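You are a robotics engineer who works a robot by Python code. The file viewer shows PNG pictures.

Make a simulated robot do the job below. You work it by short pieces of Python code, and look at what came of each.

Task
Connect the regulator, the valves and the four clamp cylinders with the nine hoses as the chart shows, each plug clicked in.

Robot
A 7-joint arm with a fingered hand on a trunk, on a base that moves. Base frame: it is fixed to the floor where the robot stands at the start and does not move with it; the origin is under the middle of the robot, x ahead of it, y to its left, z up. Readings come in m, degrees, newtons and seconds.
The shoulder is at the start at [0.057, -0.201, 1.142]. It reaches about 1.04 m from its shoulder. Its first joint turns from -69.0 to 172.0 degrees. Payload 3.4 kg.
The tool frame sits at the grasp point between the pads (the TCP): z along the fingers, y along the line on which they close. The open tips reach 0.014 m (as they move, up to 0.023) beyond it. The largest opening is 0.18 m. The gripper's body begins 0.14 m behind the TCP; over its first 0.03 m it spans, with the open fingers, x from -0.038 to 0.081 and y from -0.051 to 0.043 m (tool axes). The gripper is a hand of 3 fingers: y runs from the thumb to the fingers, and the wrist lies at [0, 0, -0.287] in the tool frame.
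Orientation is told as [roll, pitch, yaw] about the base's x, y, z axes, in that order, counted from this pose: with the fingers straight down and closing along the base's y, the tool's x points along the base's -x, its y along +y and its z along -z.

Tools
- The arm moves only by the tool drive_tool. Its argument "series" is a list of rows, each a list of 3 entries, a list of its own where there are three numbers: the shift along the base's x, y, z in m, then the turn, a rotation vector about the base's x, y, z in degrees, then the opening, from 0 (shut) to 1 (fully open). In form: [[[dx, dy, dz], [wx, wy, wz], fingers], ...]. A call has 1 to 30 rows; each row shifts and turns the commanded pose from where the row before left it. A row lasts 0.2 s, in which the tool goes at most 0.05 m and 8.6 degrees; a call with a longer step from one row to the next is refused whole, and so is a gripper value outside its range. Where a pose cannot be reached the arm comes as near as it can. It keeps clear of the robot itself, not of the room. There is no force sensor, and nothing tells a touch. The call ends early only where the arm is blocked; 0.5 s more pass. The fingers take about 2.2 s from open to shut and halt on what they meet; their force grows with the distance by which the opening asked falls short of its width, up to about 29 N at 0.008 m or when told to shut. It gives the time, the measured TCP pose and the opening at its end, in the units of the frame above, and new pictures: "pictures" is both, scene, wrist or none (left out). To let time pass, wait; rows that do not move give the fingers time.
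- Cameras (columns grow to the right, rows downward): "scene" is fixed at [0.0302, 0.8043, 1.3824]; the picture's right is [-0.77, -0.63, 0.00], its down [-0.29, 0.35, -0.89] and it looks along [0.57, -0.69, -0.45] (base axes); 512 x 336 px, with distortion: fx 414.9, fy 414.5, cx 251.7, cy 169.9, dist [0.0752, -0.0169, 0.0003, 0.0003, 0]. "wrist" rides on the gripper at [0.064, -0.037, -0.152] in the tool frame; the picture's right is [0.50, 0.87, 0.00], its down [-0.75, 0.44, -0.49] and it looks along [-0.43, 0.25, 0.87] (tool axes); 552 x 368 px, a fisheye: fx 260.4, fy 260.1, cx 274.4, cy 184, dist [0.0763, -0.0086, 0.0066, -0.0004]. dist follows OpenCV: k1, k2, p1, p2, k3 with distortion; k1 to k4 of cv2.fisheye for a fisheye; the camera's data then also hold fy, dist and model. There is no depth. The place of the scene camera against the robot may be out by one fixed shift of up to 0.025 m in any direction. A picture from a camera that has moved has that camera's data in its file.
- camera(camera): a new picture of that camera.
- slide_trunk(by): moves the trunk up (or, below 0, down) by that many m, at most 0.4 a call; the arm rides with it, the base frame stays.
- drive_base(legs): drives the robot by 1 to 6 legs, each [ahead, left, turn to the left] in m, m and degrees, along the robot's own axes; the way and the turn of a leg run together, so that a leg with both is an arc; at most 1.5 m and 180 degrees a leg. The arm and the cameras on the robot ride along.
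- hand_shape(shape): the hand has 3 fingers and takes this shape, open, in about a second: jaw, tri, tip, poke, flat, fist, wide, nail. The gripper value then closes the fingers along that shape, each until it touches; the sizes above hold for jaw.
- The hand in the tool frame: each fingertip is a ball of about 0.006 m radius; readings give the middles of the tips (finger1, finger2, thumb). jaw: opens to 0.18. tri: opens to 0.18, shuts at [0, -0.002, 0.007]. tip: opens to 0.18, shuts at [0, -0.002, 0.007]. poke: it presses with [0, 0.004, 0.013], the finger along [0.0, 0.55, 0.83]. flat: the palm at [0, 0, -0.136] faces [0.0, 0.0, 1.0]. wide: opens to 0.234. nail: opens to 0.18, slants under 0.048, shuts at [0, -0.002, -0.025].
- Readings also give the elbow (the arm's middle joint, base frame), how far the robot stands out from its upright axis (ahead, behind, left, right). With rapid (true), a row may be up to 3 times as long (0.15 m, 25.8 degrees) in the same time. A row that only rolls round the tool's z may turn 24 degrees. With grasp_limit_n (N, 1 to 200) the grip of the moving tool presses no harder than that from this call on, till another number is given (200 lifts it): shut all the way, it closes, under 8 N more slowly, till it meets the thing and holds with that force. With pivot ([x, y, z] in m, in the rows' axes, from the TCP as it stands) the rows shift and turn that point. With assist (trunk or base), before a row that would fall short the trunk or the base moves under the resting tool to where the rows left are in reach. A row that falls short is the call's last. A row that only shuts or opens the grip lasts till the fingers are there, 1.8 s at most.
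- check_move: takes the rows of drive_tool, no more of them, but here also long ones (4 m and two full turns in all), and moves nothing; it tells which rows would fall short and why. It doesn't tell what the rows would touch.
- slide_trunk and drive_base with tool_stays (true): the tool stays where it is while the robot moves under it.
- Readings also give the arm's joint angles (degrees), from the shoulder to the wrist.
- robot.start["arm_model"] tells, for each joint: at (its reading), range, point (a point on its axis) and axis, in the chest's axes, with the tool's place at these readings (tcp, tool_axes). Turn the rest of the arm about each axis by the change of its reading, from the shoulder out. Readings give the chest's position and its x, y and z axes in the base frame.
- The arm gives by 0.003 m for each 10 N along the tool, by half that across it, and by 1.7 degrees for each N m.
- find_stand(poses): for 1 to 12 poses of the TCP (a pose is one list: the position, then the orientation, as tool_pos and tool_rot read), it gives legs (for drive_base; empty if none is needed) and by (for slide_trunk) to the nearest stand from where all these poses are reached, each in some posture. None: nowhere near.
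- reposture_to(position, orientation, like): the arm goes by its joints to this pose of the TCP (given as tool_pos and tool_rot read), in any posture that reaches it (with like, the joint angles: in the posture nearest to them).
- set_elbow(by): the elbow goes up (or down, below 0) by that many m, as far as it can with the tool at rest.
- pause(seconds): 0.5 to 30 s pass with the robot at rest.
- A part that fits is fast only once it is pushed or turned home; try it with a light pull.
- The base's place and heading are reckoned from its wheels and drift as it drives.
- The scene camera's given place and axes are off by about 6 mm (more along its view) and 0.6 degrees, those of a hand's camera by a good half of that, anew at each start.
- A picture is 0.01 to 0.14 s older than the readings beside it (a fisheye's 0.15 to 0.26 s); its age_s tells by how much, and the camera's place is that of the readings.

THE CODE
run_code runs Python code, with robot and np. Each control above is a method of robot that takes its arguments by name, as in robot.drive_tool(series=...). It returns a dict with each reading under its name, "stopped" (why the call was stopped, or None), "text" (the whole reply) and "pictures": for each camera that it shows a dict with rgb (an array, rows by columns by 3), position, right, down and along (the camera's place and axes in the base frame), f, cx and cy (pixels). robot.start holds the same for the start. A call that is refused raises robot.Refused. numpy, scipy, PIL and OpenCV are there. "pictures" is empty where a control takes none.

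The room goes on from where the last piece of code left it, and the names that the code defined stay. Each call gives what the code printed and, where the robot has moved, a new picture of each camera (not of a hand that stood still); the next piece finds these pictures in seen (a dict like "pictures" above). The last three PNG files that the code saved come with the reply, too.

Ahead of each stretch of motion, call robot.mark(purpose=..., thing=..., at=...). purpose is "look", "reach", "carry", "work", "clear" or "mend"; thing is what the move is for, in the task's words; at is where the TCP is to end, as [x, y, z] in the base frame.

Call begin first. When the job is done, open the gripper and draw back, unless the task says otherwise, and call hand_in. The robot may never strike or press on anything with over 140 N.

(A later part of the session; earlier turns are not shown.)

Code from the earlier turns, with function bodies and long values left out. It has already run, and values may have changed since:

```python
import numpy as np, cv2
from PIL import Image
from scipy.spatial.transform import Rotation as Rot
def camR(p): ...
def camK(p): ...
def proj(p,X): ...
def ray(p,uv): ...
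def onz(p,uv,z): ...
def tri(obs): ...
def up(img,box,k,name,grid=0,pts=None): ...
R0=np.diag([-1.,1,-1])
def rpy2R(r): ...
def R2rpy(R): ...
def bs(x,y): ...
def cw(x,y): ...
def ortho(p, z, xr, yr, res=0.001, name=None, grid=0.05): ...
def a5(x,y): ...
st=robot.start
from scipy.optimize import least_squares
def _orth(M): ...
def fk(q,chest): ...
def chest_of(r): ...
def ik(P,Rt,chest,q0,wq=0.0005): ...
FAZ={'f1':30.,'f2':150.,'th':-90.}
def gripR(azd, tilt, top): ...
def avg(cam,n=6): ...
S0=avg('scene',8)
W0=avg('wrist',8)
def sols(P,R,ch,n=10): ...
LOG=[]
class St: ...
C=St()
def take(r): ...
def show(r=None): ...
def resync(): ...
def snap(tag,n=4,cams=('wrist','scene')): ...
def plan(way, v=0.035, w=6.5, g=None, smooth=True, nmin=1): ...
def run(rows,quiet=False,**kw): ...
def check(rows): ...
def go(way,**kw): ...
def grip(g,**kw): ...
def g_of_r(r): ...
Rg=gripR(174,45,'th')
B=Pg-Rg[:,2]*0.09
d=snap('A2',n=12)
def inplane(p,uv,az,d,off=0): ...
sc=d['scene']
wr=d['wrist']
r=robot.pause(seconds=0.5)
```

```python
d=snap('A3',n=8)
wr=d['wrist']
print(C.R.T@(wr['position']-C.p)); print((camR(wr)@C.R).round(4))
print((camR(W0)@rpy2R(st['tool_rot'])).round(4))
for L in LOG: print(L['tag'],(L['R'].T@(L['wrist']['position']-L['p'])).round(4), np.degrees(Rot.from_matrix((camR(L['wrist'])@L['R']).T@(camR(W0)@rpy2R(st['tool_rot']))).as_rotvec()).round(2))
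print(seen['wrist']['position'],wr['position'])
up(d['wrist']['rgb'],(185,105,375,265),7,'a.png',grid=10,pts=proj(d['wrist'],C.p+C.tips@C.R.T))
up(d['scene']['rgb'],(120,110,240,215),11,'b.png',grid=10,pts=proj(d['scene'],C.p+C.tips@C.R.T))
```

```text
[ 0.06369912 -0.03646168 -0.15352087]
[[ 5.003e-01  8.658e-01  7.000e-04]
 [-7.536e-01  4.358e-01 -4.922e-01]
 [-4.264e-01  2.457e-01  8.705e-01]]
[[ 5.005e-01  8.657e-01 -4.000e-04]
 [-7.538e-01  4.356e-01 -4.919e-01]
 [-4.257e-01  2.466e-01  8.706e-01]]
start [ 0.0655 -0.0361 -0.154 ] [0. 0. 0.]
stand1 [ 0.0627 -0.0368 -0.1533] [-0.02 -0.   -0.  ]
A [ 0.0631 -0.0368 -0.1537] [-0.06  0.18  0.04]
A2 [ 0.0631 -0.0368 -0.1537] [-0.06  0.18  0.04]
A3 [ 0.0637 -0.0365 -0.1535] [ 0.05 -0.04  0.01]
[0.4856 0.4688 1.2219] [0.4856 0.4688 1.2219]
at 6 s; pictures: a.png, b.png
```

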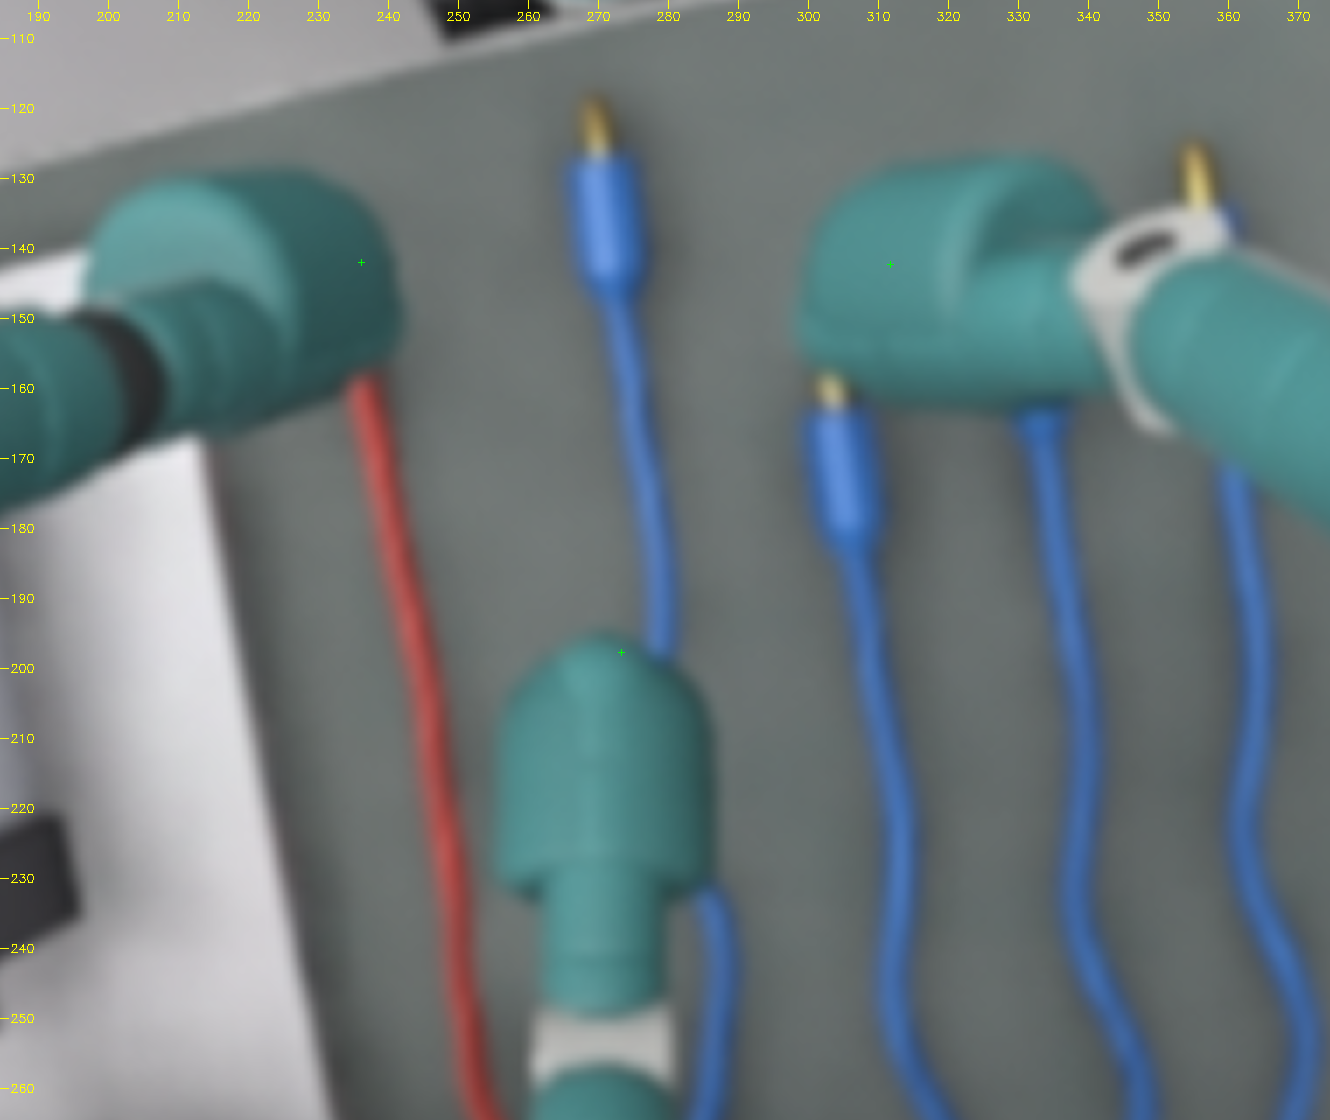

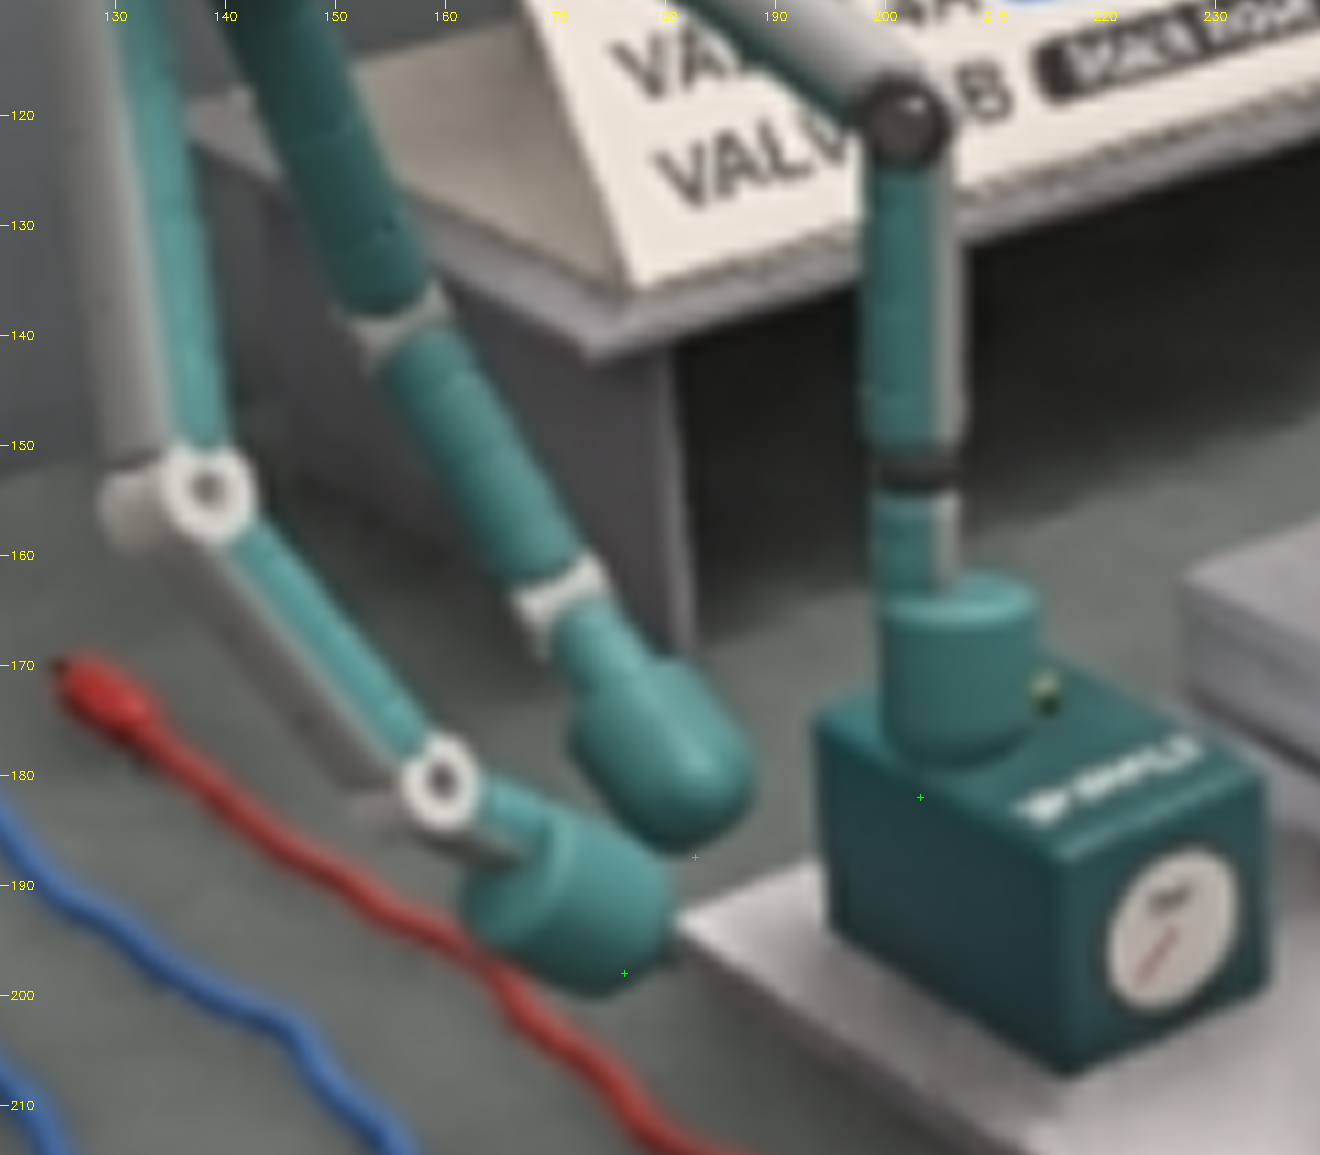

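```python
resync()
go([(B,Rg,0.25)])
d=snap('B',n=8)
up(d['wrist']['rgb'],(0,0,552,368),2.6,'a.png',grid=20)
up(d['wrist']['rgb'],(215,85,335,215),9,'b.png',grid=10)
print(C.R.T@(d['wrist']['position']-C.p))
```

```text
t 8.7 stopped None pos [0.4972, 0.3002, 0.933] rot [-45.4, -0.2, -95.9] w 0.0452 | err mm [-3.1 -0.1  3.4] deg [-0.16  0.42  0.1 ]
   q [113.3, 32.4, -105.0, 104.1, 145.2, -94.1, 73.3] elbow [0.5022, -0.0105, 1.231] tip r [28.9 28.8 28.8] z [7.  6.8 6.3]
[ 0.06537568 -0.03603776 -0.15291423]
at 9 s; pictures: scene, wrist, a.png, b.png
```

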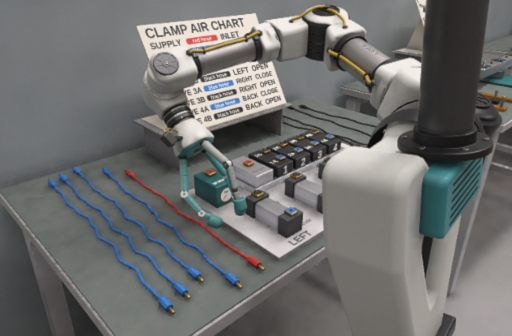

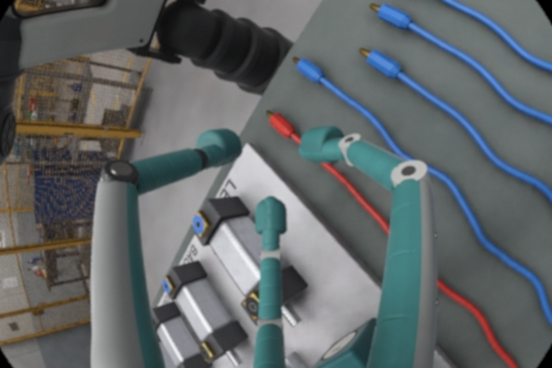

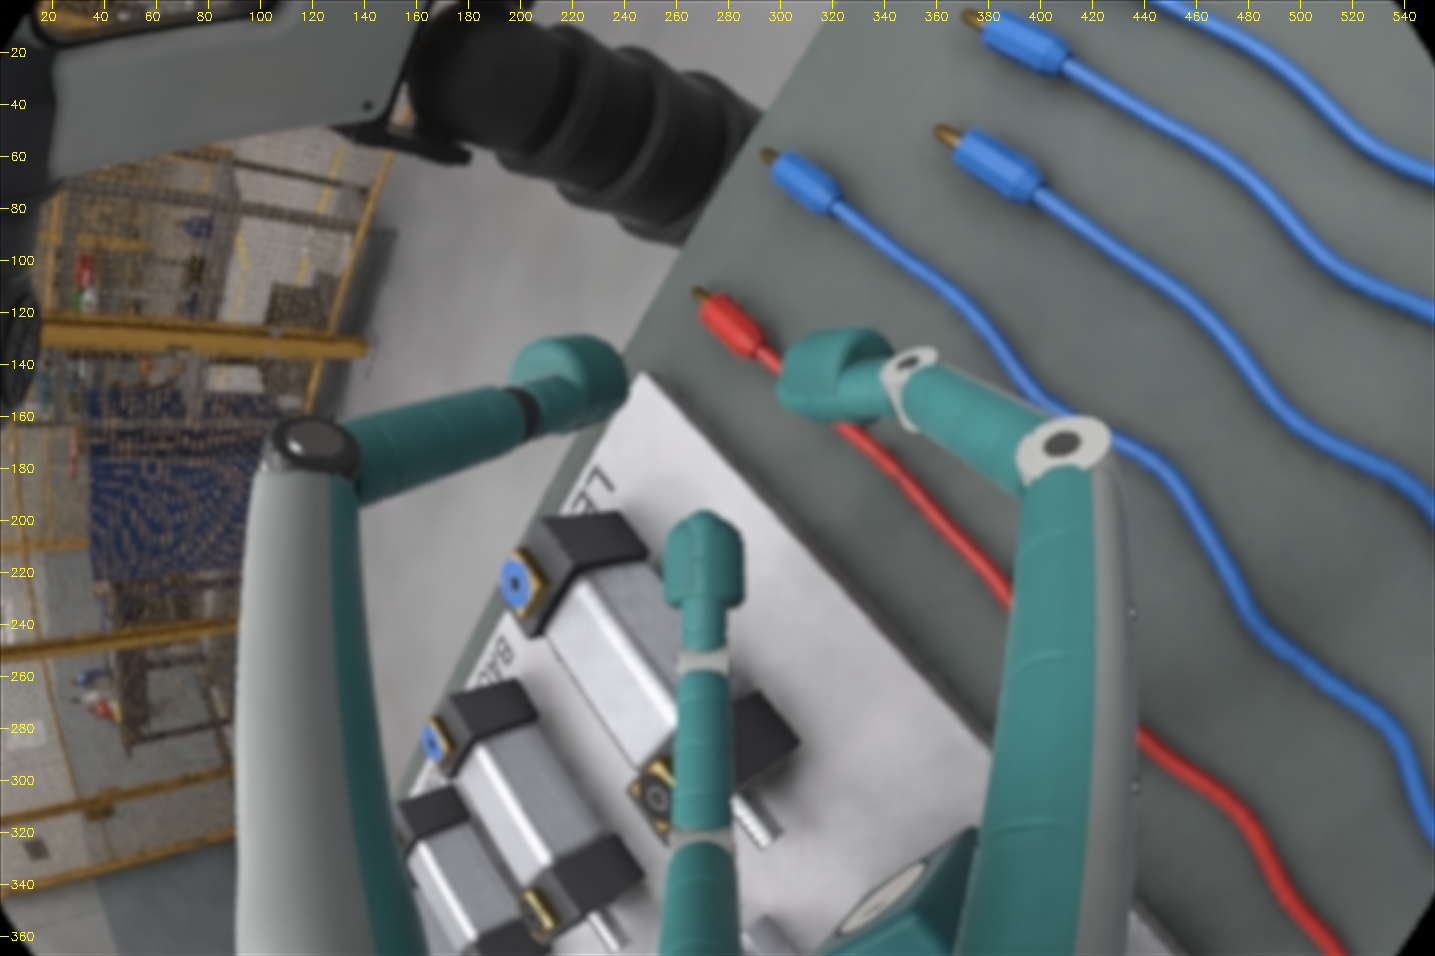

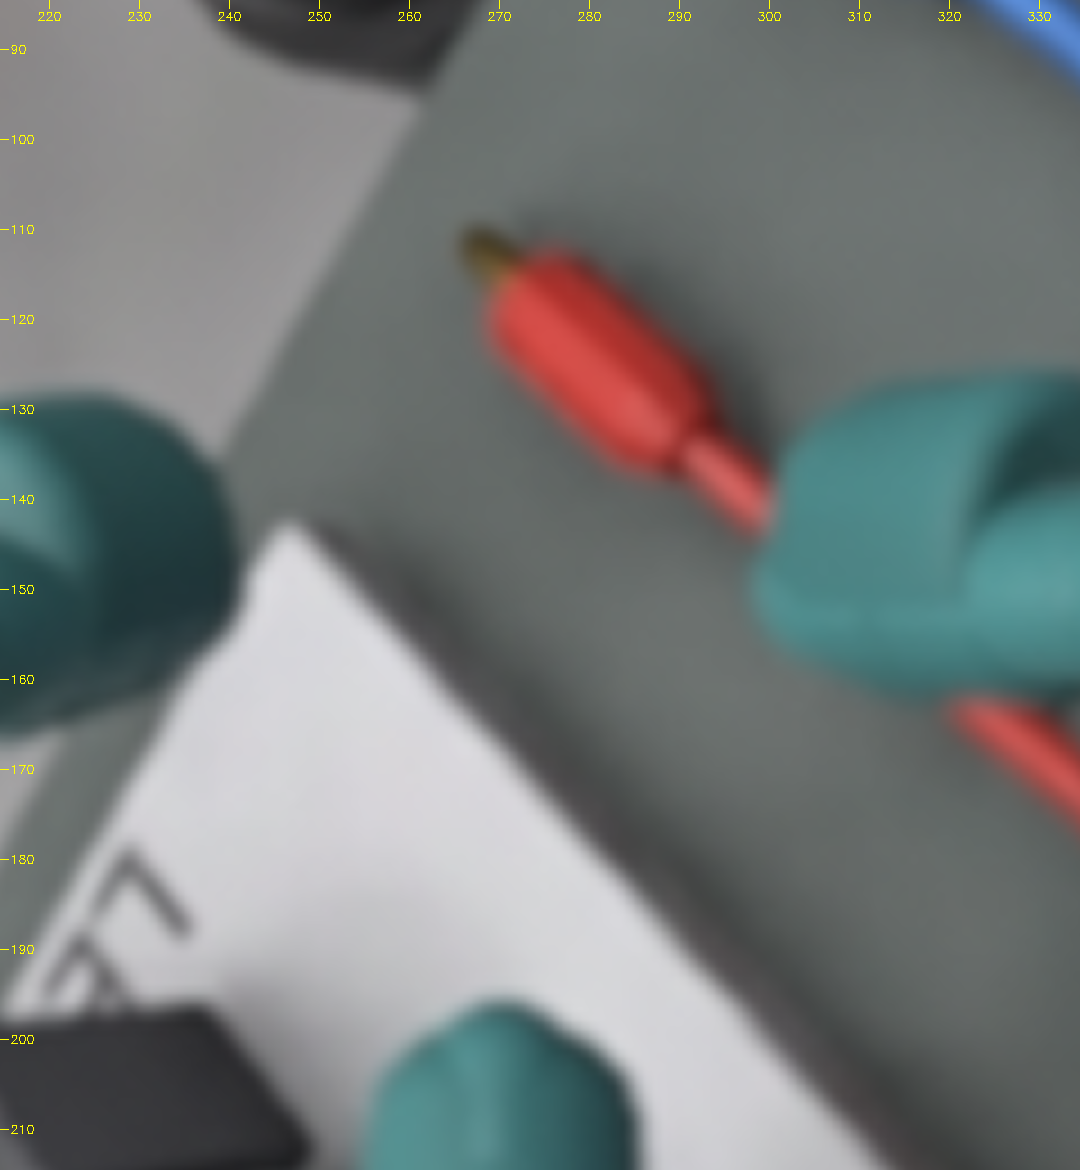

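```python
def nice(img,box,k,name,grid=10,pts=None,lines=None):
    c=up(img,box,k,None,grid,pts)
    x0,y0=int(box[0]),int(box[1])
    if lines is not None:
        for L,col in lines:
            Q=np.round(((np.array(L)-[x0,y0])*k+(k-1)/2)*16).astype(np.int32)
            if np.abs(Q).max()<1e6: cv2.polylines(c,[Q],False,col,1,cv2.LINE_AA,4)
    if name: Image.fromarray(c).save(name)
    return c
def mosaic(items,name,k=10,h=14,cols=5):
    tiles=[]
    for lab,img,(u,v) in items:
        x0,y0=int(round(u))-h,int(round(v))-h
        c=up(img,(x0,y0,x0+2*h,y0+2*h),k,None,0,[(u,v)])
        cv2.putText(c,'%s %.1f,%.1f'%(lab,u,v),(3,14),0,0.45,(255,255,0),1);tiles.append(c)
    while len(tiles)%cols: tiles.append(np.zeros_like(tiles[0]))
    Image.fromarray(np.vstack([np.hstack(tiles[i:i+cols]) for i in range(0,len(tiles),cols)])).save(name)
def colr(img,kind):
    f=img.astype(float)
    if kind=='b': return f[...,2]-f[...,0]
    if kind=='r': return f[...,0]-f[...,1]*1.3+f[...,2]*0.3
    if kind=='y': return (f[...,0]+f[...,1])/2-f[...,2]
def blob(img,uv,kind,h=10,k=6,frac=0.5,fill=True):
    x0,y0=int(round(uv[0]))-h,int(round(uv[1]))-h
    m=up(colr(img,kind).astype(np.float32),(x0,y0,x0+2*h,y0+2*h),k,None)
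    lo=np.median(np.r_[m[0],m[-1],m[:,0],m[:,-1]]);hi=np.percentile(m[m.shape[0]//4:-m.shape[0]//4,m.shape[1]//4:-m.shape[1]//4],97)
    b=(m>lo+(hi-lo)*frac).astype(np.uint8)
    cs,_=cv2.findContours(b,cv2.RETR_EXTERNAL,cv2.CHAIN_APPROX_NONE)
    c=min([c for c in cs if cv2.contourArea(c)>k*k*2],key=lambda c:np.linalg.norm(c.reshape(-1,2).mean(0)-h*k))
    M=cv2.moments(cv2.convexHull(c) if fill else c)
    return np.array([(M['m10']/M['m00']-(k-1)/2)/k+x0,(M['m01']/M['m00']-(k-1)/2)/k+y0]),M['m00']/k/k
V={L['tag']:L for L in LOG}
PT0={'SUP':[0.6631,0.1883,0.9321],'INL':[0.6386,0.0782,0.9238],'LC':[0.4314,0.188,0.9186],'BC':[0.4141,0.0624,0.9188],'FC':[0.397,-0.0614,0.9212],'RC':[0.3792,-0.187,0.9205],
'1A':[0.594,0.0,0.927],'2A':[0.5843,-0.0648,0.9276],'3A':[0.5755,-0.1326,0.9267],'4A':[0.5628,-0.1937,0.9309]}
items=[];OBS={}
for tag,cam,names in [('start','scene',list(PT0)),('start','wrist',[n for n in PT0 if n!='1A']),('stand1','wrist',['SUP','INL']),('A3','wrist',['SUP','FC','RC','3A','4A']),('B','wrist',['LC','BC'])]:
    p=V[tag][cam]
    for n in names:
        uv=proj(p,PT0[n])[0]
        try: 
            uv2,a=blob(p['rgb'],uv,'r' if n in('SUP','INL') else 'b',h=14 if tag=='B' else 9)
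            uv2,a=blob(p['rgb'],uv2,'r' if n in('SUP','INL') else 'b',h=14 if tag=='B' else 9)
        except Exception as e: print(tag,n,e);continue
        OBS[(tag,cam,n)]=uv2;items.append((tag+cam[0]+n,p['rgb'],uv2)); print(tag,cam,n,(uv2-uv).round(1),round(a))
mosaic(items,'a.png',k=8,cols=7)
```

```text
start scene SUP [-0.8 -0.1] 30
start scene INL [-0.2 -0.3] 29
start scene LC [-0.3  0.1] 33
start scene BC [ 0.3 -0. ] 26
start scene FC [0.9 0.1] 22
start scene RC [ 1.1 -0.3] 21
start scene 1A [-0.8  0.1] 19
start scene 2A [-0.1 -0.2] 19
start scene 3A [ 0.1 -0.4] 17
start scene 4A [0.1 0. ] 16
start wrist SUP [-0.3 -1.1] 66
start wrist INL [-0.1 -0.4] 55
start wrist LC [-0.  -0.1] 85
start wrist BC [-0.2  0.4] 85
start wrist FC [0.1 0.5] 68
start wrist RC [0.  1.5] 54
start wrist 2A [-0.2  0.3] 49
start wrist 3A [-0.2  0.7] 44
start wrist 4A [-0.4  0.9] 37
stand1 wrist SUP [4.3 3.1] 61
stand1 wrist INL [4.6 3.4] 32
A3 wrist SUP [ 4.5 -0. ] 97
A3 wrist FC [3.6 2. ] 34
A3 wrist RC [2.8 2.5] 24
A3 wrist 3A [3.9 2.4] 29
A3 wrist 4A [4.4 3.1] 24
B wrist LC [ 6.6 -2.4] 139
B wrist BC [ 5.2 -1.3] 63
at 9 s; pictures: a.png
```

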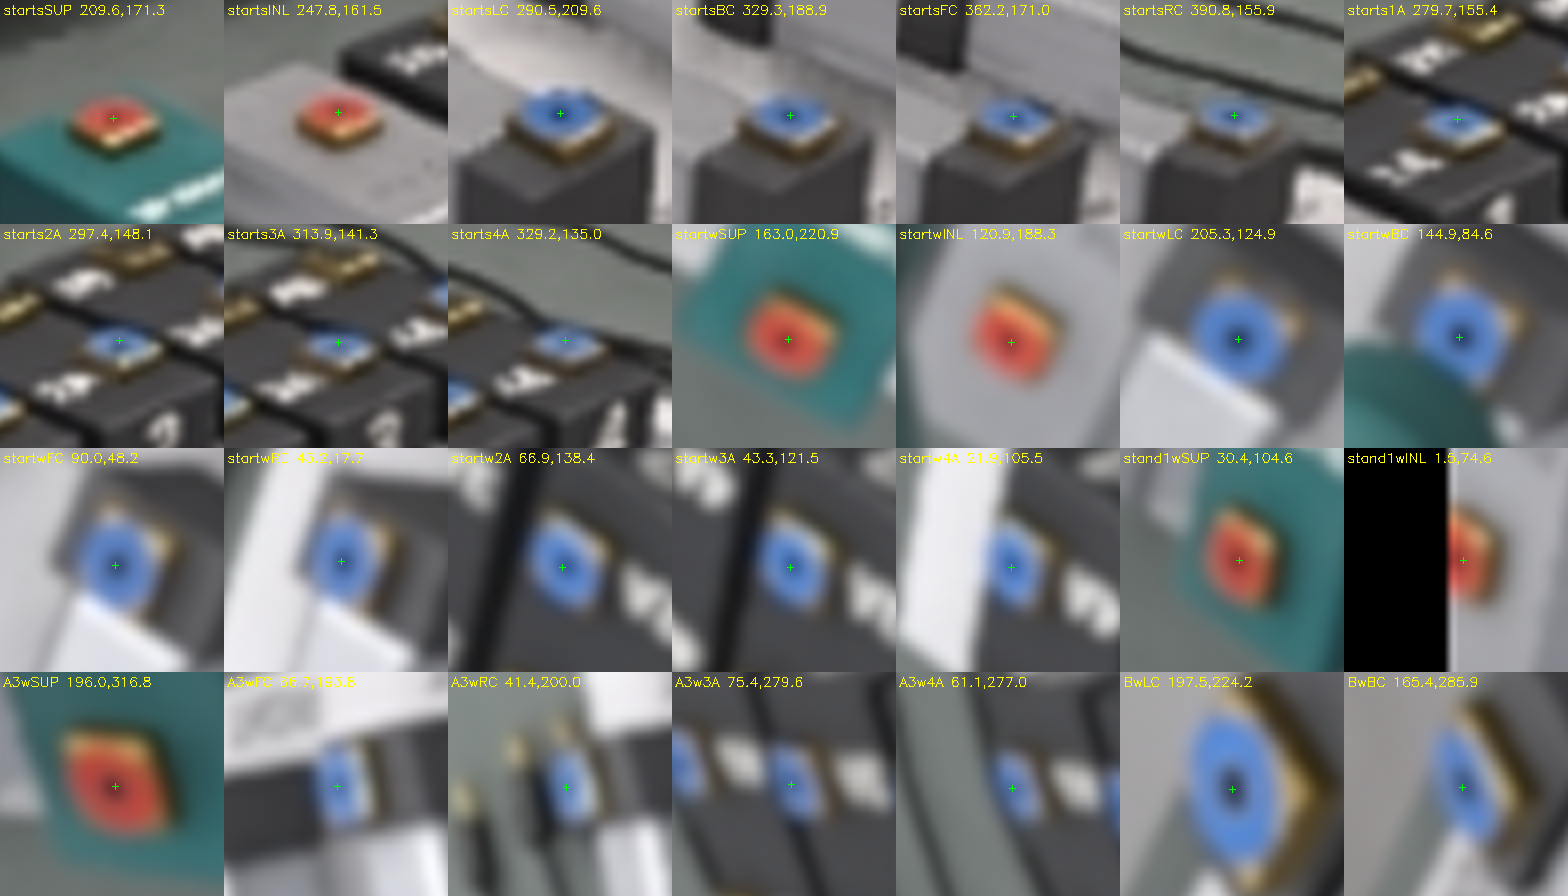

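```python
lib4=r'''
from scipy.special import erf
from scipy.spatial import ConvexHull
def ring(c,d,r,n=16):
    d=d/np.linalg.norm(d);a=np.cross(d,[0.31,0.52,0.79]);a/=np.linalg.norm(a);b=np.cross(d,a);t=np.linspace(0,2*np.pi,n,endpoint=False)
    return c+r*(np.outer(np.cos(t),a)+np.outer(np.sin(t),b))
def hull2(p,P):
    uv=proj(p,P);return uv[ConvexHull(uv).vertices]
def sdpoly(H,U):
    E=np.roll(H,-1,0)-H;D=U[:,None,:]-H[None];t=np.clip((D*E).sum(2)/((E*E).sum(1)+1e-12),0,1)
    dist=np.linalg.norm(D-t[...,None]*E,axis=2).min(1);ins=((E[None,:,0]*D[...,1]-E[None,:,1]*D[...,0])>=0).all(1)
    return np.where(ins,dist,-dist)
SH=dict(a=0.007,L1=0.024,L2=0.030,b=0.0042,h=0.0028,sr=0.003,sl=0.014)
def plug_hulls(p,F,d,sh=None,hl=0.012):
    sh=sh or SH
    body=hull2(p,np.vstack([ring(F,d,sh['a']),ring(F-d*sh['L1'],d,sh['a']),ring(F-d*sh['L2'],d,sh['b'])]))
    hose=hull2(p,np.vstack([ring(F-d*sh['L1'],d,sh['h'],10),ring(F-d*(sh['L2']+hl),d,sh['h'],10)]))
    stem=hull2(p,np.vstack([ring(F,d,sh['sr'],10),ring(F+d*(sh['sl']-0.002),d,sh['sr'],10),ring(F+d*sh['sl'],d,sh['sr']*0.5,10)]))
    return body,hose,stem
def outl(p,F,d,sh=None):
    return [(np.vstack([H,H[:1]]),c) for H,c in zip(plug_hulls(p,F,d,sh),[(0,255,0),(0,255,255),(255,0,255)])]
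def dirv(az,el=0.): 
    a=np.radians(az);e=np.radians(el);return np.array([np.cos(a)*np.cos(e),np.sin(a)*np.cos(e),np.sin(e)])
def chan(img,kind):
    f=img.astype(float)
    if kind=='b': return f[...,2]-f[...,0]
    if kind=='r': return f[...,0]-(f[...,1]+f[...,2])/2
    if kind=='k': return -f.mean(2)
def plug_pix(p,F,d,m=3.5):
    body,hose,stem=plug_hulls(p,F,d,hl=0.002)
    lo=np.floor(body.min(0)-m-1).astype(int);hi=np.ceil(body.max(0)+m+2).astype(int)
    H,W=p['rgb'].shape[:2];lo=np.maximum(lo,0);hi=np.minimum(hi,[W,H])
    U=np.mgrid[lo[0]:hi[0],lo[1]:hi[1]].reshape(2,-1).T
    return U[sdpoly(body,U.astype(float))>-m]
def plug_res(p,U,val,F,d,sh=None,duv=(0,0),sig=1.1):
    body,hose,stem=plug_hulls(p,F,d,sh);Uf=U-np.array(duv,float)
    m=0.5+0.5*erf(np.maximum(sdpoly(body,Uf),sdpoly(hose,Uf))/sig/1.414)
    A=np.c_[m,np.ones(len(m))];c=np.linalg.lstsq(A,val,rcond=None)[0]
    return (A@c-val)/max(abs(c[0]),10)
'''
open('lib4.py','w').write(lib4); exec(lib4)
PL={'r':([0.4197,0.308,0.857],174),'b1':([0.4205,0.3712,0.857],171),'b2':([0.484,0.404,0.857],173),'b3':([0.473,0.448,0.857],173),'b4':([0.467,0.487,0.857],173)}
views=[('start','scene',list(PL)),('start','wrist',list(PL)),('stand1','wrist',list(PL)),('A3','wrist',['b1','b2']),('B','wrist',['r','b1','b2','b3'])]
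init={('stand1','wrist'):(4,3),('A3','wrist'):(4,0),('B','wrist'):(6,-2)}
tiles=[];PF={}
for tag,cam,names in views:
    p=V[tag][cam]
    for n in names:
        F=np.array(PL[n][0]);dd=dirv(PL[n][1]);du=np.array(init.get((tag,cam),(0,0)),float);ch_=chan(p['rgb'],n[0])
        for it in range(3):
            U=plug_pix(p,F,dd,m=6 if it==0 else 3.5)+np.round(du).astype(int);U=U[(U[:,1]>=0)&(U[:,0]>=0)];val=ch_[U[:,1],U[:,0]]
            r=least_squares(lambda x:plug_res(p,U,val,F,dd,None,x,sig=2.5 if it==0 else 1.1),du,diff_step=None);du=r.x
        c=proj(p,F-dd*0.014)[0]+du;OBS[(tag,cam,'c'+n)]=c
        print(tag,cam,n,du.round(2),np.std(r.fun).round(3))
        x0,y0=int(c[0])-24,int(c[1])-24
        tiles.append(nice(p['rgb'],(x0,y0,x0+48,y0+48),5,None,0,None,[(L+du,col) for L,col in outl(p,F,dd)]))
while len(tiles)%6: tiles.append(tiles[0]*0)
Image.fromarray(np.vstack([np.hstack(tiles[i:i+6]) for i in range(0,len(tiles),6)])).save('a.png')
```

```text
start scene r [-1.08 -0.54] 0.117
start scene b1 [-2.37 -1.53] 0.142
start scene b2 [-2.79 -2.15] 0.143
start scene b3 [-2.59 -2.18] 0.153
start scene b4 [-3.03 -2.66] 0.157
start wrist r [ 0.79 -0.04] 0.097
start wrist b1 [-0.05  0.34] 0.116
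start wrist b2 [-0.75  0.7 ] 0.124
start wrist b3 [-0.55  0.11] 0.116
start wrist b4 [-0.84  0.16] 0.107
stand1 wrist r [3.61 3.09] 0.075
stand1 wrist b1 [2.67 3.91] 0.095
stand1 wrist b2 [1.91 4.32] 0.106
stand1 wrist b3 [1.86 3.7 ] 0.109
stand1 wrist b4 [1.52 3.77] 0.104
A3 wrist b1 [2.38 0.35] 0.089
A3 wrist b2 [2.01 0.63] 0.08
B wrist r [ 1.48 -4.03] 0.106
B wrist b1 [ 1.15 -2.17] 0.108
B wrist b2 [ 0.21 -1.57] 0.121
B wrist b3 [-1.43 -0.13] 0.134
at 9 s; pictures: a.png
```

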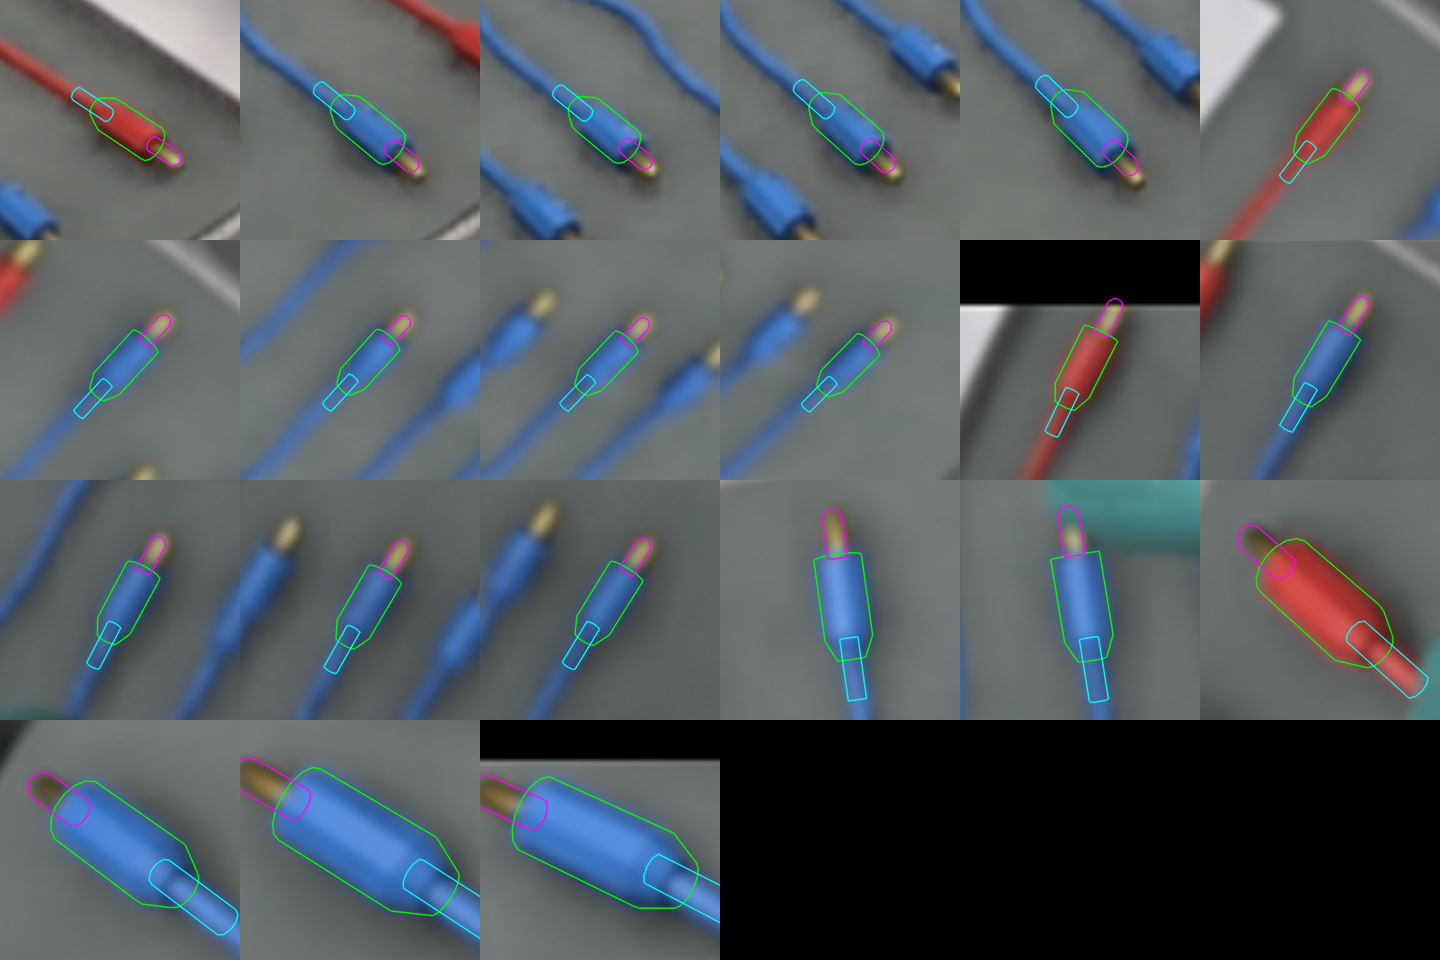

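```python
lib5=r'''
RM0=_orth(np.array([[0.5,0.866,0],[-0.7537,0.4353,-0.4922],[-0.4262,0.2461,0.8705]]))  # rows: cam axes in tool
TM0=np.array([0.064,-0.037,-0.152])
def mkcam(p,pos,R):
    q=dict(p);q['position']=np.array(pos);q['right'],q['down'],q['along']=R;return q
def wcam_tool(p,he):
    return mkcam(p,TM0+he[:3],RM0@Rot.from_rotvec(he[3:6]).as_matrix().T)
def wcam(p,P,R,he):
    t=wcam_tool(p,he);return mkcam(p,P+R@t['position'],camR(t)@R.T)
def toolfromcam(p):
    R=camR(p).T@RM0; return p['position']-R@np.array([0.064,-0.0365,-0.1535]),R
'''
open('lib5.py','w').write(lib5); exec(lib5)
for k in [('stand1','wrist','INL'),('start','wrist','4A')]: OBS.pop(k,None)
OBS[('start','scene','cor')]=np.array([279.3,257.3]);OBS[('start','wrist','cor')]=np.array([258.0,122.7]);OBS[('B','wrist','cor')]=np.array([246.6,142.0])
OBS[('start','scene','cor2')]=np.array([180.8,193.2]);OBS[('start','wrist','cor2')]=np.array([179.8,229.6]);OBS[('A3','wrist','cor2')]=np.array([246.3,325.6])
FT=[('A3',0,(307.9,150)),('A3',1,(270.2,203.4)),('A3',2,(232.7,149.5)),('start',1,(271.3,266.2))]
P0=dict(PT0);P0.update({'c'+n:(np.array(PL[n][0])-dirv(PL[n][1])*0.014) for n in PL});P0['cor']=[0.4003,0.2702,0.8605];P0['cor2']=[0.7298,0.2263,0.8635]
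def BA(mode='tool'):
    names=[n for n in P0];tags=sorted({k[0] for k in OBS if k[1]=='wrist'})
    def unpack(x):
        he=x[:6];sc=x[6:12];so=x[12:15];pv=x[15:15+6*len(tags)].reshape(-1,6);X=x[15+6*len(tags):].reshape(-1,3)
        return he,sc,so,dict(zip(tags,pv)),dict(zip(names,X))
    def cams(x):
        he,sc,so,pv,X=unpack(x);cs={}
        for t in tags:
            L=V[t];P,R=(L['p'],L['R']) if mode=='tool' else toolfromcam(L['wrist'])
            P=P+pv[t][:3];R=Rot.from_rotvec(pv[t][3:]).as_matrix()@R
            if L['stand']==0:
                Rz=Rot.from_rotvec([0,0,so[2]]).as_matrix();P=Rz@P+[so[0],so[1],0];R=Rz@R
            cs[(t,'wrist')]=wcam(L['wrist'],P,R,he)
        cs[('start','scene')]=mkcam(S0,S0['position']+sc[:3],camR(S0)@Rot.from_rotvec(sc[3:]).as_matrix().T)
        return cs
    def f(x):
        he,sc,so,pv,X=unpack(x);cs=cams(x);r=[]
        for (t,c,n),uv in OBS.items():
            s_=0.9 if (c=='scene' and n[0]=='c' and n[:3]!='cor') else 0.35
            r+=list((proj(cs[(t,c)],X[n])[0]-uv)/s_)
        wt=wcam_tool(W0,he)
        for t,i,uv in FT: r+=list((proj(wt,V[t]['tips'][i])[0]-uv)/0.8)
        r+=list(he[:3]/0.003)+list(he[3:]/0.006)+list(sc[:3]/0.015)+list(sc[3:]/0.01)+list(so/[0.015,0.015,0.02])
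        for t in tags: r+=list(pv[t][:3]/0.001)+list(pv[t][3:]/0.003)
        for g in (['LC','BC','FC','RC'],['1A','2A','3A','4A'],['cr','cb1','cb2','cb3','cb4'],['cor','cor2']):
            z=np.array([X[n][2] for n in g]);r+=list((z-z.mean())/0.0003)
        for g in (['LC','BC','FC','RC'],['1A','2A','3A','4A']):
            Q=np.array([X[n][:2] for n in g]);r+=list((np.diff(Q,2,axis=0)/0.0005).ravel())
        return np.array(r)
    x0=np.r_[np.zeros(15+6*len(tags)),np.array([P0[n] for n in names]).ravel()]
    r=least_squares(f,x0,x_scale=0.001,loss='soft_l1',f_scale=2)
    he,sc,so,pv,X=unpack(r.x);cov=np.linalg.inv(r.jac.T@r.jac);sd=np.sqrt(np.diag(cov))
    print(mode,'cost',r.cost,'n',len(r.fun)-len(r.x));print('he',(he[:3]*1000).round(1),np.degrees(he[3:]).round(2),'sd',(sd[:3]*1000).round(1),np.degrees(sd[3:6]).round(2))
    print('sc',(sc[:3]*1000).round(1),np.degrees(sc[3:]).round(2),'so',so.round(4))
    for t in tags: print(t,(pv[t][:3]*1000).round(1),np.degrees(pv[t][3:]).round(2))
    for n in names: print(n,X[n].round(4),end='; ')
    print()
    return he,X,cams(r.x),r
he,X,cs,r=BA('cam');he,X,cs,r=BA('tool')
for k,uv in OBS.items():
    e=proj(cs[k[:2]],X[k[2]])[0]-uv
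    if np.abs(e).max()>0.6: print(k,e.round(1))
```

```text
cam cost 13.53435001974819 n 86
he [ 3.9  0.4 -0.5] [0.01 0.35 0.08] sd [0.7 0.6 1. ] [0.14 0.15 0.18]
sc [ -2.1  -0.7 -12.2] [-0.06  0.07  0.29] so [ 0.0025  0.0069 -0.0007]
A3 [ 0.4  0.2 -0.4] [-0.   -0.02 -0.06]
B [ 0.  -0.7  0.8] [-0.02  0.09 -0.03]
stand1 [-0.4  0.4  0.1] [-0.02  0.03  0.03]
start [ 0.   0.  -0.4] [ 0.07  0.03 -0.  ]
SUP [0.664  0.1923 0.9206]; INL [0.6394 0.0814 0.913 ]; LC [0.4294 0.1938 0.91  ]; BC [0.4126 0.0668 0.9101]; FC [ 0.3958 -0.0602  0.9101]; RC [ 0.3791 -0.1871  0.9101]; 1A [0.5969 0.0029 0.9149]; 2A [ 0.5876 -0.0651  0.9149]; 3A [ 0.5784 -0.1331  0.915 ]; 4A [ 0.5691 -0.2011  0.9149]; cr [0.4294 0.3148 0.8536]; cb1 [0.4315 0.3763 0.8538]; cb2 [0.496  0.4087 0.8539]; cb3 [0.4842 0.452  0.8539]; cb4 [0.4789 0.4907 0.8538]; cor [0.3964 0.2771 0.8547]; cor2 [0.7287 0.2328 0.8547]; 
tool cost 12.41241705760438 n 86
he [ 3.9  0.3 -0.8] [0.03 0.36 0.01] sd [0.7 0.6 1. ] [0.14 0.15 0.18]
sc [ -3.4  -2.  -11.6] [-0.06  0.07  0.39] so [0.0009 0.0063 0.0006]
A3 [ 0.2 -0.5 -0.2] [-0.06 -0.01 -0.01]
B [0.  0.3 0.1] [ 0.01  0.05 -0.12]
stand1 [-0.2  0.2  0.1] [-0.03  0.01  0.08]
start [0. 0. 0.] [ 0.09  0.01 -0.  ]
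SUP [0.6637 0.1921 0.9213]; INL [0.6393 0.0812 0.9137]; LC [0.4292 0.1931 0.9107]; BC [0.4126 0.0662 0.9107]; FC [ 0.396  -0.0607  0.9107]; RC [ 0.3795 -0.1876  0.9107]; 1A [0.5969 0.0027 0.9157]; 2A [ 0.5877 -0.0653  0.9157]; 3A [ 0.5786 -0.1333  0.9157]; 4A [ 0.5694 -0.2012  0.9157]; cr [0.4289 0.3141 0.8541]; cb1 [0.431  0.3757 0.8543]; cb2 [0.4955 0.4082 0.8544]; cb3 [0.4836 0.4515 0.8543]; cb4 [0.4782 0.4902 0.8543]; cor [0.3961 0.2764 0.8553]; cor2 [0.7283 0.2327 0.8553]; 
('start', 'scene', 'cb1') [0.8 0.2]
('start', 'scene', 'cb2') [0.8 0.1]
('start', 'scene', 'cb3') [0.8 0.1]
('start', 'scene', 'cb4') [0.8 0.3]
('start', 'scene', 'cor') [-0.7  0.2]
at 9 s; pictures: none, as the robot has not moved
```

```python
HE=he.copy();MAP={k:v.copy() for k,v in X.items()};SC=cs[('start','scene')];ZP=0.8542;ZT=ZP-0.007
def wc(L): return wcam(L['wrist'],L['p'],L['R'],HE)
def scam(L): return mkcam(L['scene'],SC['position'],camR(SC))
def teal(img):
    f=img.astype(float);return (f[...,1]-f[...,0]>14)&(f[...,2]-f[...,0]>10)&(f[...,2]-f[...,1]<14)
def fit_flat(p,F,az,kind,z=None,name='a.png',pre=True):
    z=ZP if z is None else z
    x=np.array([F[0],F[1],az/1000.]);ch_=chan(p['rgb'],kind);bad=cv2.dilate(teal(p['rgb']).astype(np.uint8),np.ones((5,5)))>0
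    for m,sig in ([(8,3),(5,1.8)] if pre else [])+[(3.5,1.1),(3.5,1.1)]:
        U=plug_pix(p,np.r_[x[:2],z],dirv(x[2]*1000),m);U=U[~bad[U[:,1],U[:,0]]];val=ch_[U[:,1],U[:,0]]
        r=least_squares(lambda x:plug_res(p,U,val,np.r_[x[:2],z],dirv(x[2]*1000),None,sig=sig),x,x_scale=0.001);x=r.x
    F=np.r_[x[:2],z];az=x[2]*1000;c=proj(p,F-dirv(az)*0.012)[0]
    if name: nice(p['rgb'],(c[0]-50,c[1]-40,c[0]+50,c[1]+40),7,name,10,None,outl(p,F,dirv(az)))
    print('plug F',F.round(4),'az',round(az,1),'rms',np.std(r.fun).round(3))
    return F,az
def pinch_pose(F,az,tilt,top,s,r,zc):
    R=gripR(az,tilt,top);a=np.radians(FAZ[top]);m=np.array([-0.5*r*np.cos(a),-0.5*r*np.sin(a),0.007])
    W=np.array(F)-dirv(az)*s;W[2]=zc
    return W-R@m,R
F,az=fit_flat(wc(V['B']),MAP['cr']+dirv(174)*0.014,174,'r')
Pg,Rg=pinch_pose(F,az,45,'th',0.0195,0.015,ZT+0.0065)
print(Pg,R2rpy(Rg))
C.cp=B-np.array([0.0018,0.0018,-0.0016])  # true commanded pose
robot.mark(purpose='reach',thing='red hose plug',at=Pg.round(3).tolist())
go([(Pg+[0.006,0,0.016],Rg,g_of_r(0.021))],v=0.025,nmin=5)
d=snap('C',n=6);V['C']=d
p=wc(d);nice(p['rgb'],(205,95,345,235),7,'b.png',10,None,outl(p,F,dirv(az)))
p=scam(d);c=proj(p,F)[0];nice(p['rgb'],(c[0]-70,c[1]-70,c[0]+40,c[1]+30),9,'c.png',10,proj(p,C.p+C.tips@C.R.T),outl(p,F,dirv(az)))
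```

```text
plug F [0.4155 0.3155 0.8542] az 173.1 rms 0.099
[0.43449461 0.31314255 0.86395305] [-45.           0.         -96.92465343]
t 10.1 stopped None pos [0.4351, 0.3139, 0.8788] rot [-45.4, -0.2, -96.9] w 0.0289 | err mm [-5.4  0.8 -1.2] deg [-0.15  0.42  0.02]
   q [111.5, 34.0, -108.1, 116.0, 141.9, -82.8, 77.7] elbow [0.498, -0.0192, 1.2132] tip r [20.8 20.3 21.9] z [7.1 6.8 6.3]
at 10 s; pictures: scene, wrist, a.png, b.png, c.png
```

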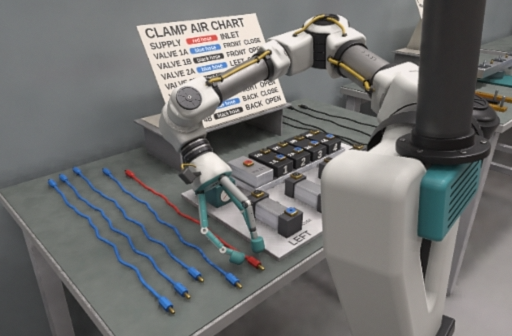

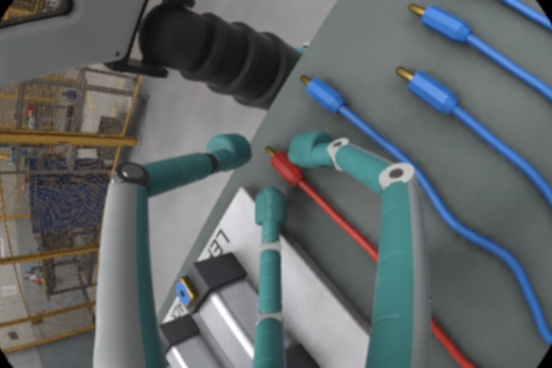

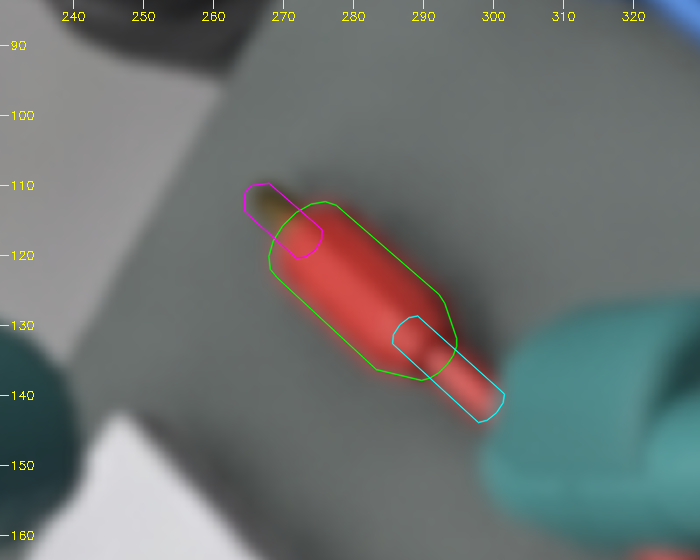

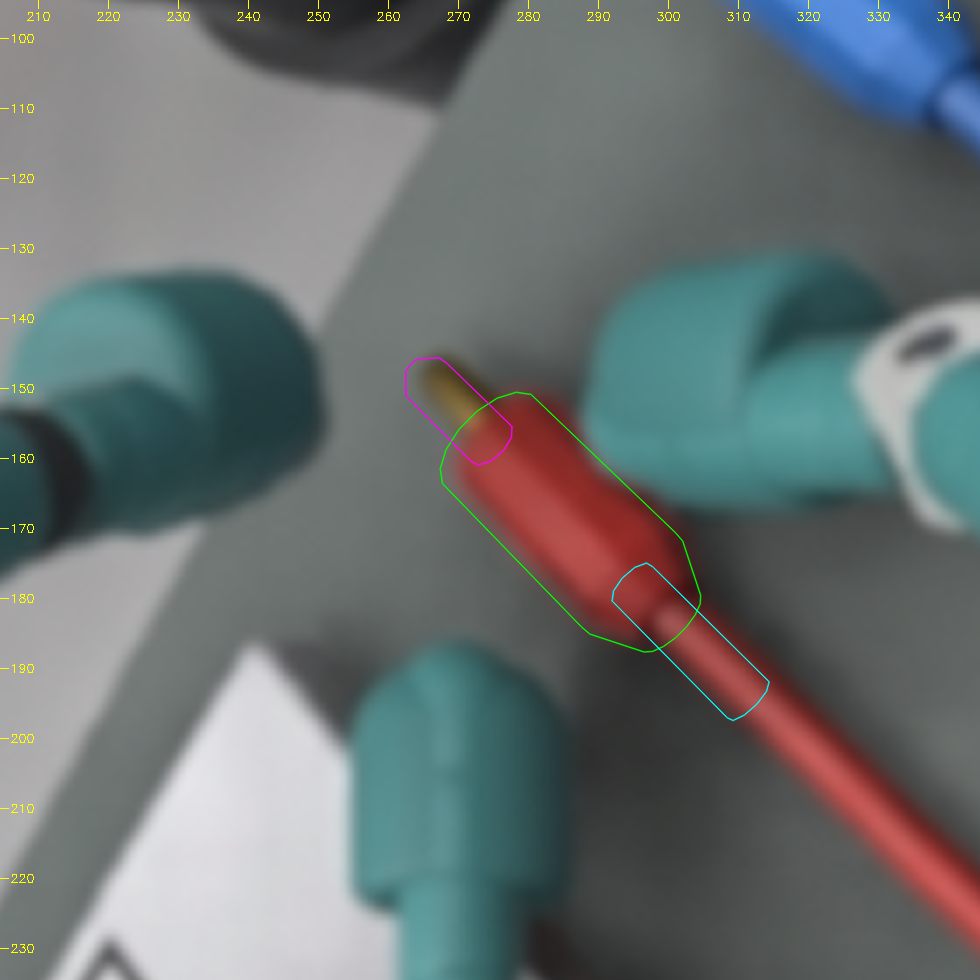

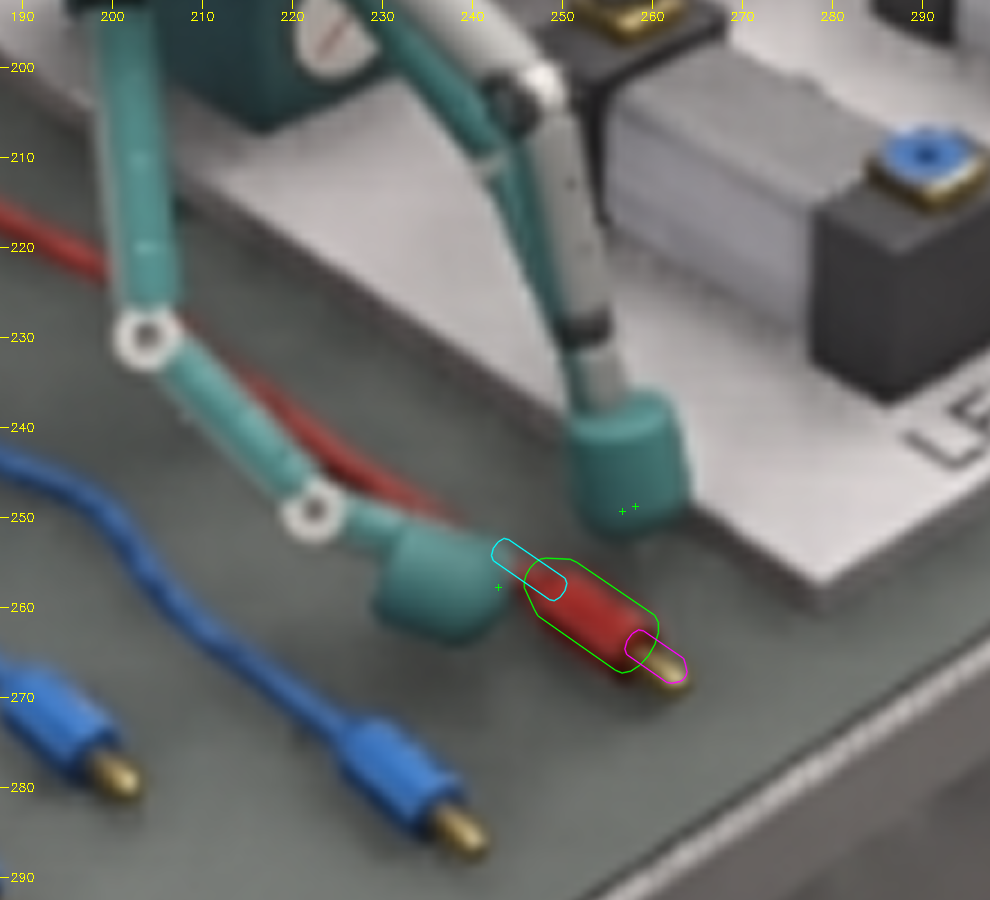

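```python
r=robot.pause(seconds=0.5);take(r);show();print(r['chest position'],r['chest axes'])
d=snap('C2',n=6);V['C2']=d
print(C.R.T@(d['wrist']['position']-C.p))
F2,az2=fit_flat(wc(d),F,az,'r',pre=False)
print((C.p+C.tips@C.R.T).round(4))
```

```text
t 10.6 stopped None pos [0.4349, 0.3137, 0.8786] rot [-45.4, -0.2, -96.9] w 0.0289 | err mm [-5.6  0.6 -1.4] deg [-0.15  0.42  0.02]
   q [111.5, 34.1, -108.2, 116.0, 141.9, -82.7, 77.7] elbow [0.499, -0.0179, 1.2131] tip r [20.8 20.3 21.9] z [7.1 6.8 6.3]
[0.1523, 0.3645, 1.141] [[0.9915, 0.0065, -0.1299], [-0.0061, 1.0, 0.0034], [0.1299, -0.0026, 0.9915]]
[ 0.06552814 -0.03661393 -0.15560637]
plug F [0.4158 0.3161 0.8542] az 171.9 rms 0.142
[[0.4391 0.3315 0.8664]
 [0.4348 0.2957 0.8669]
 [0.4151 0.3158 0.8898]]
at 11 s; pictures: scene, wrist, a.png
```

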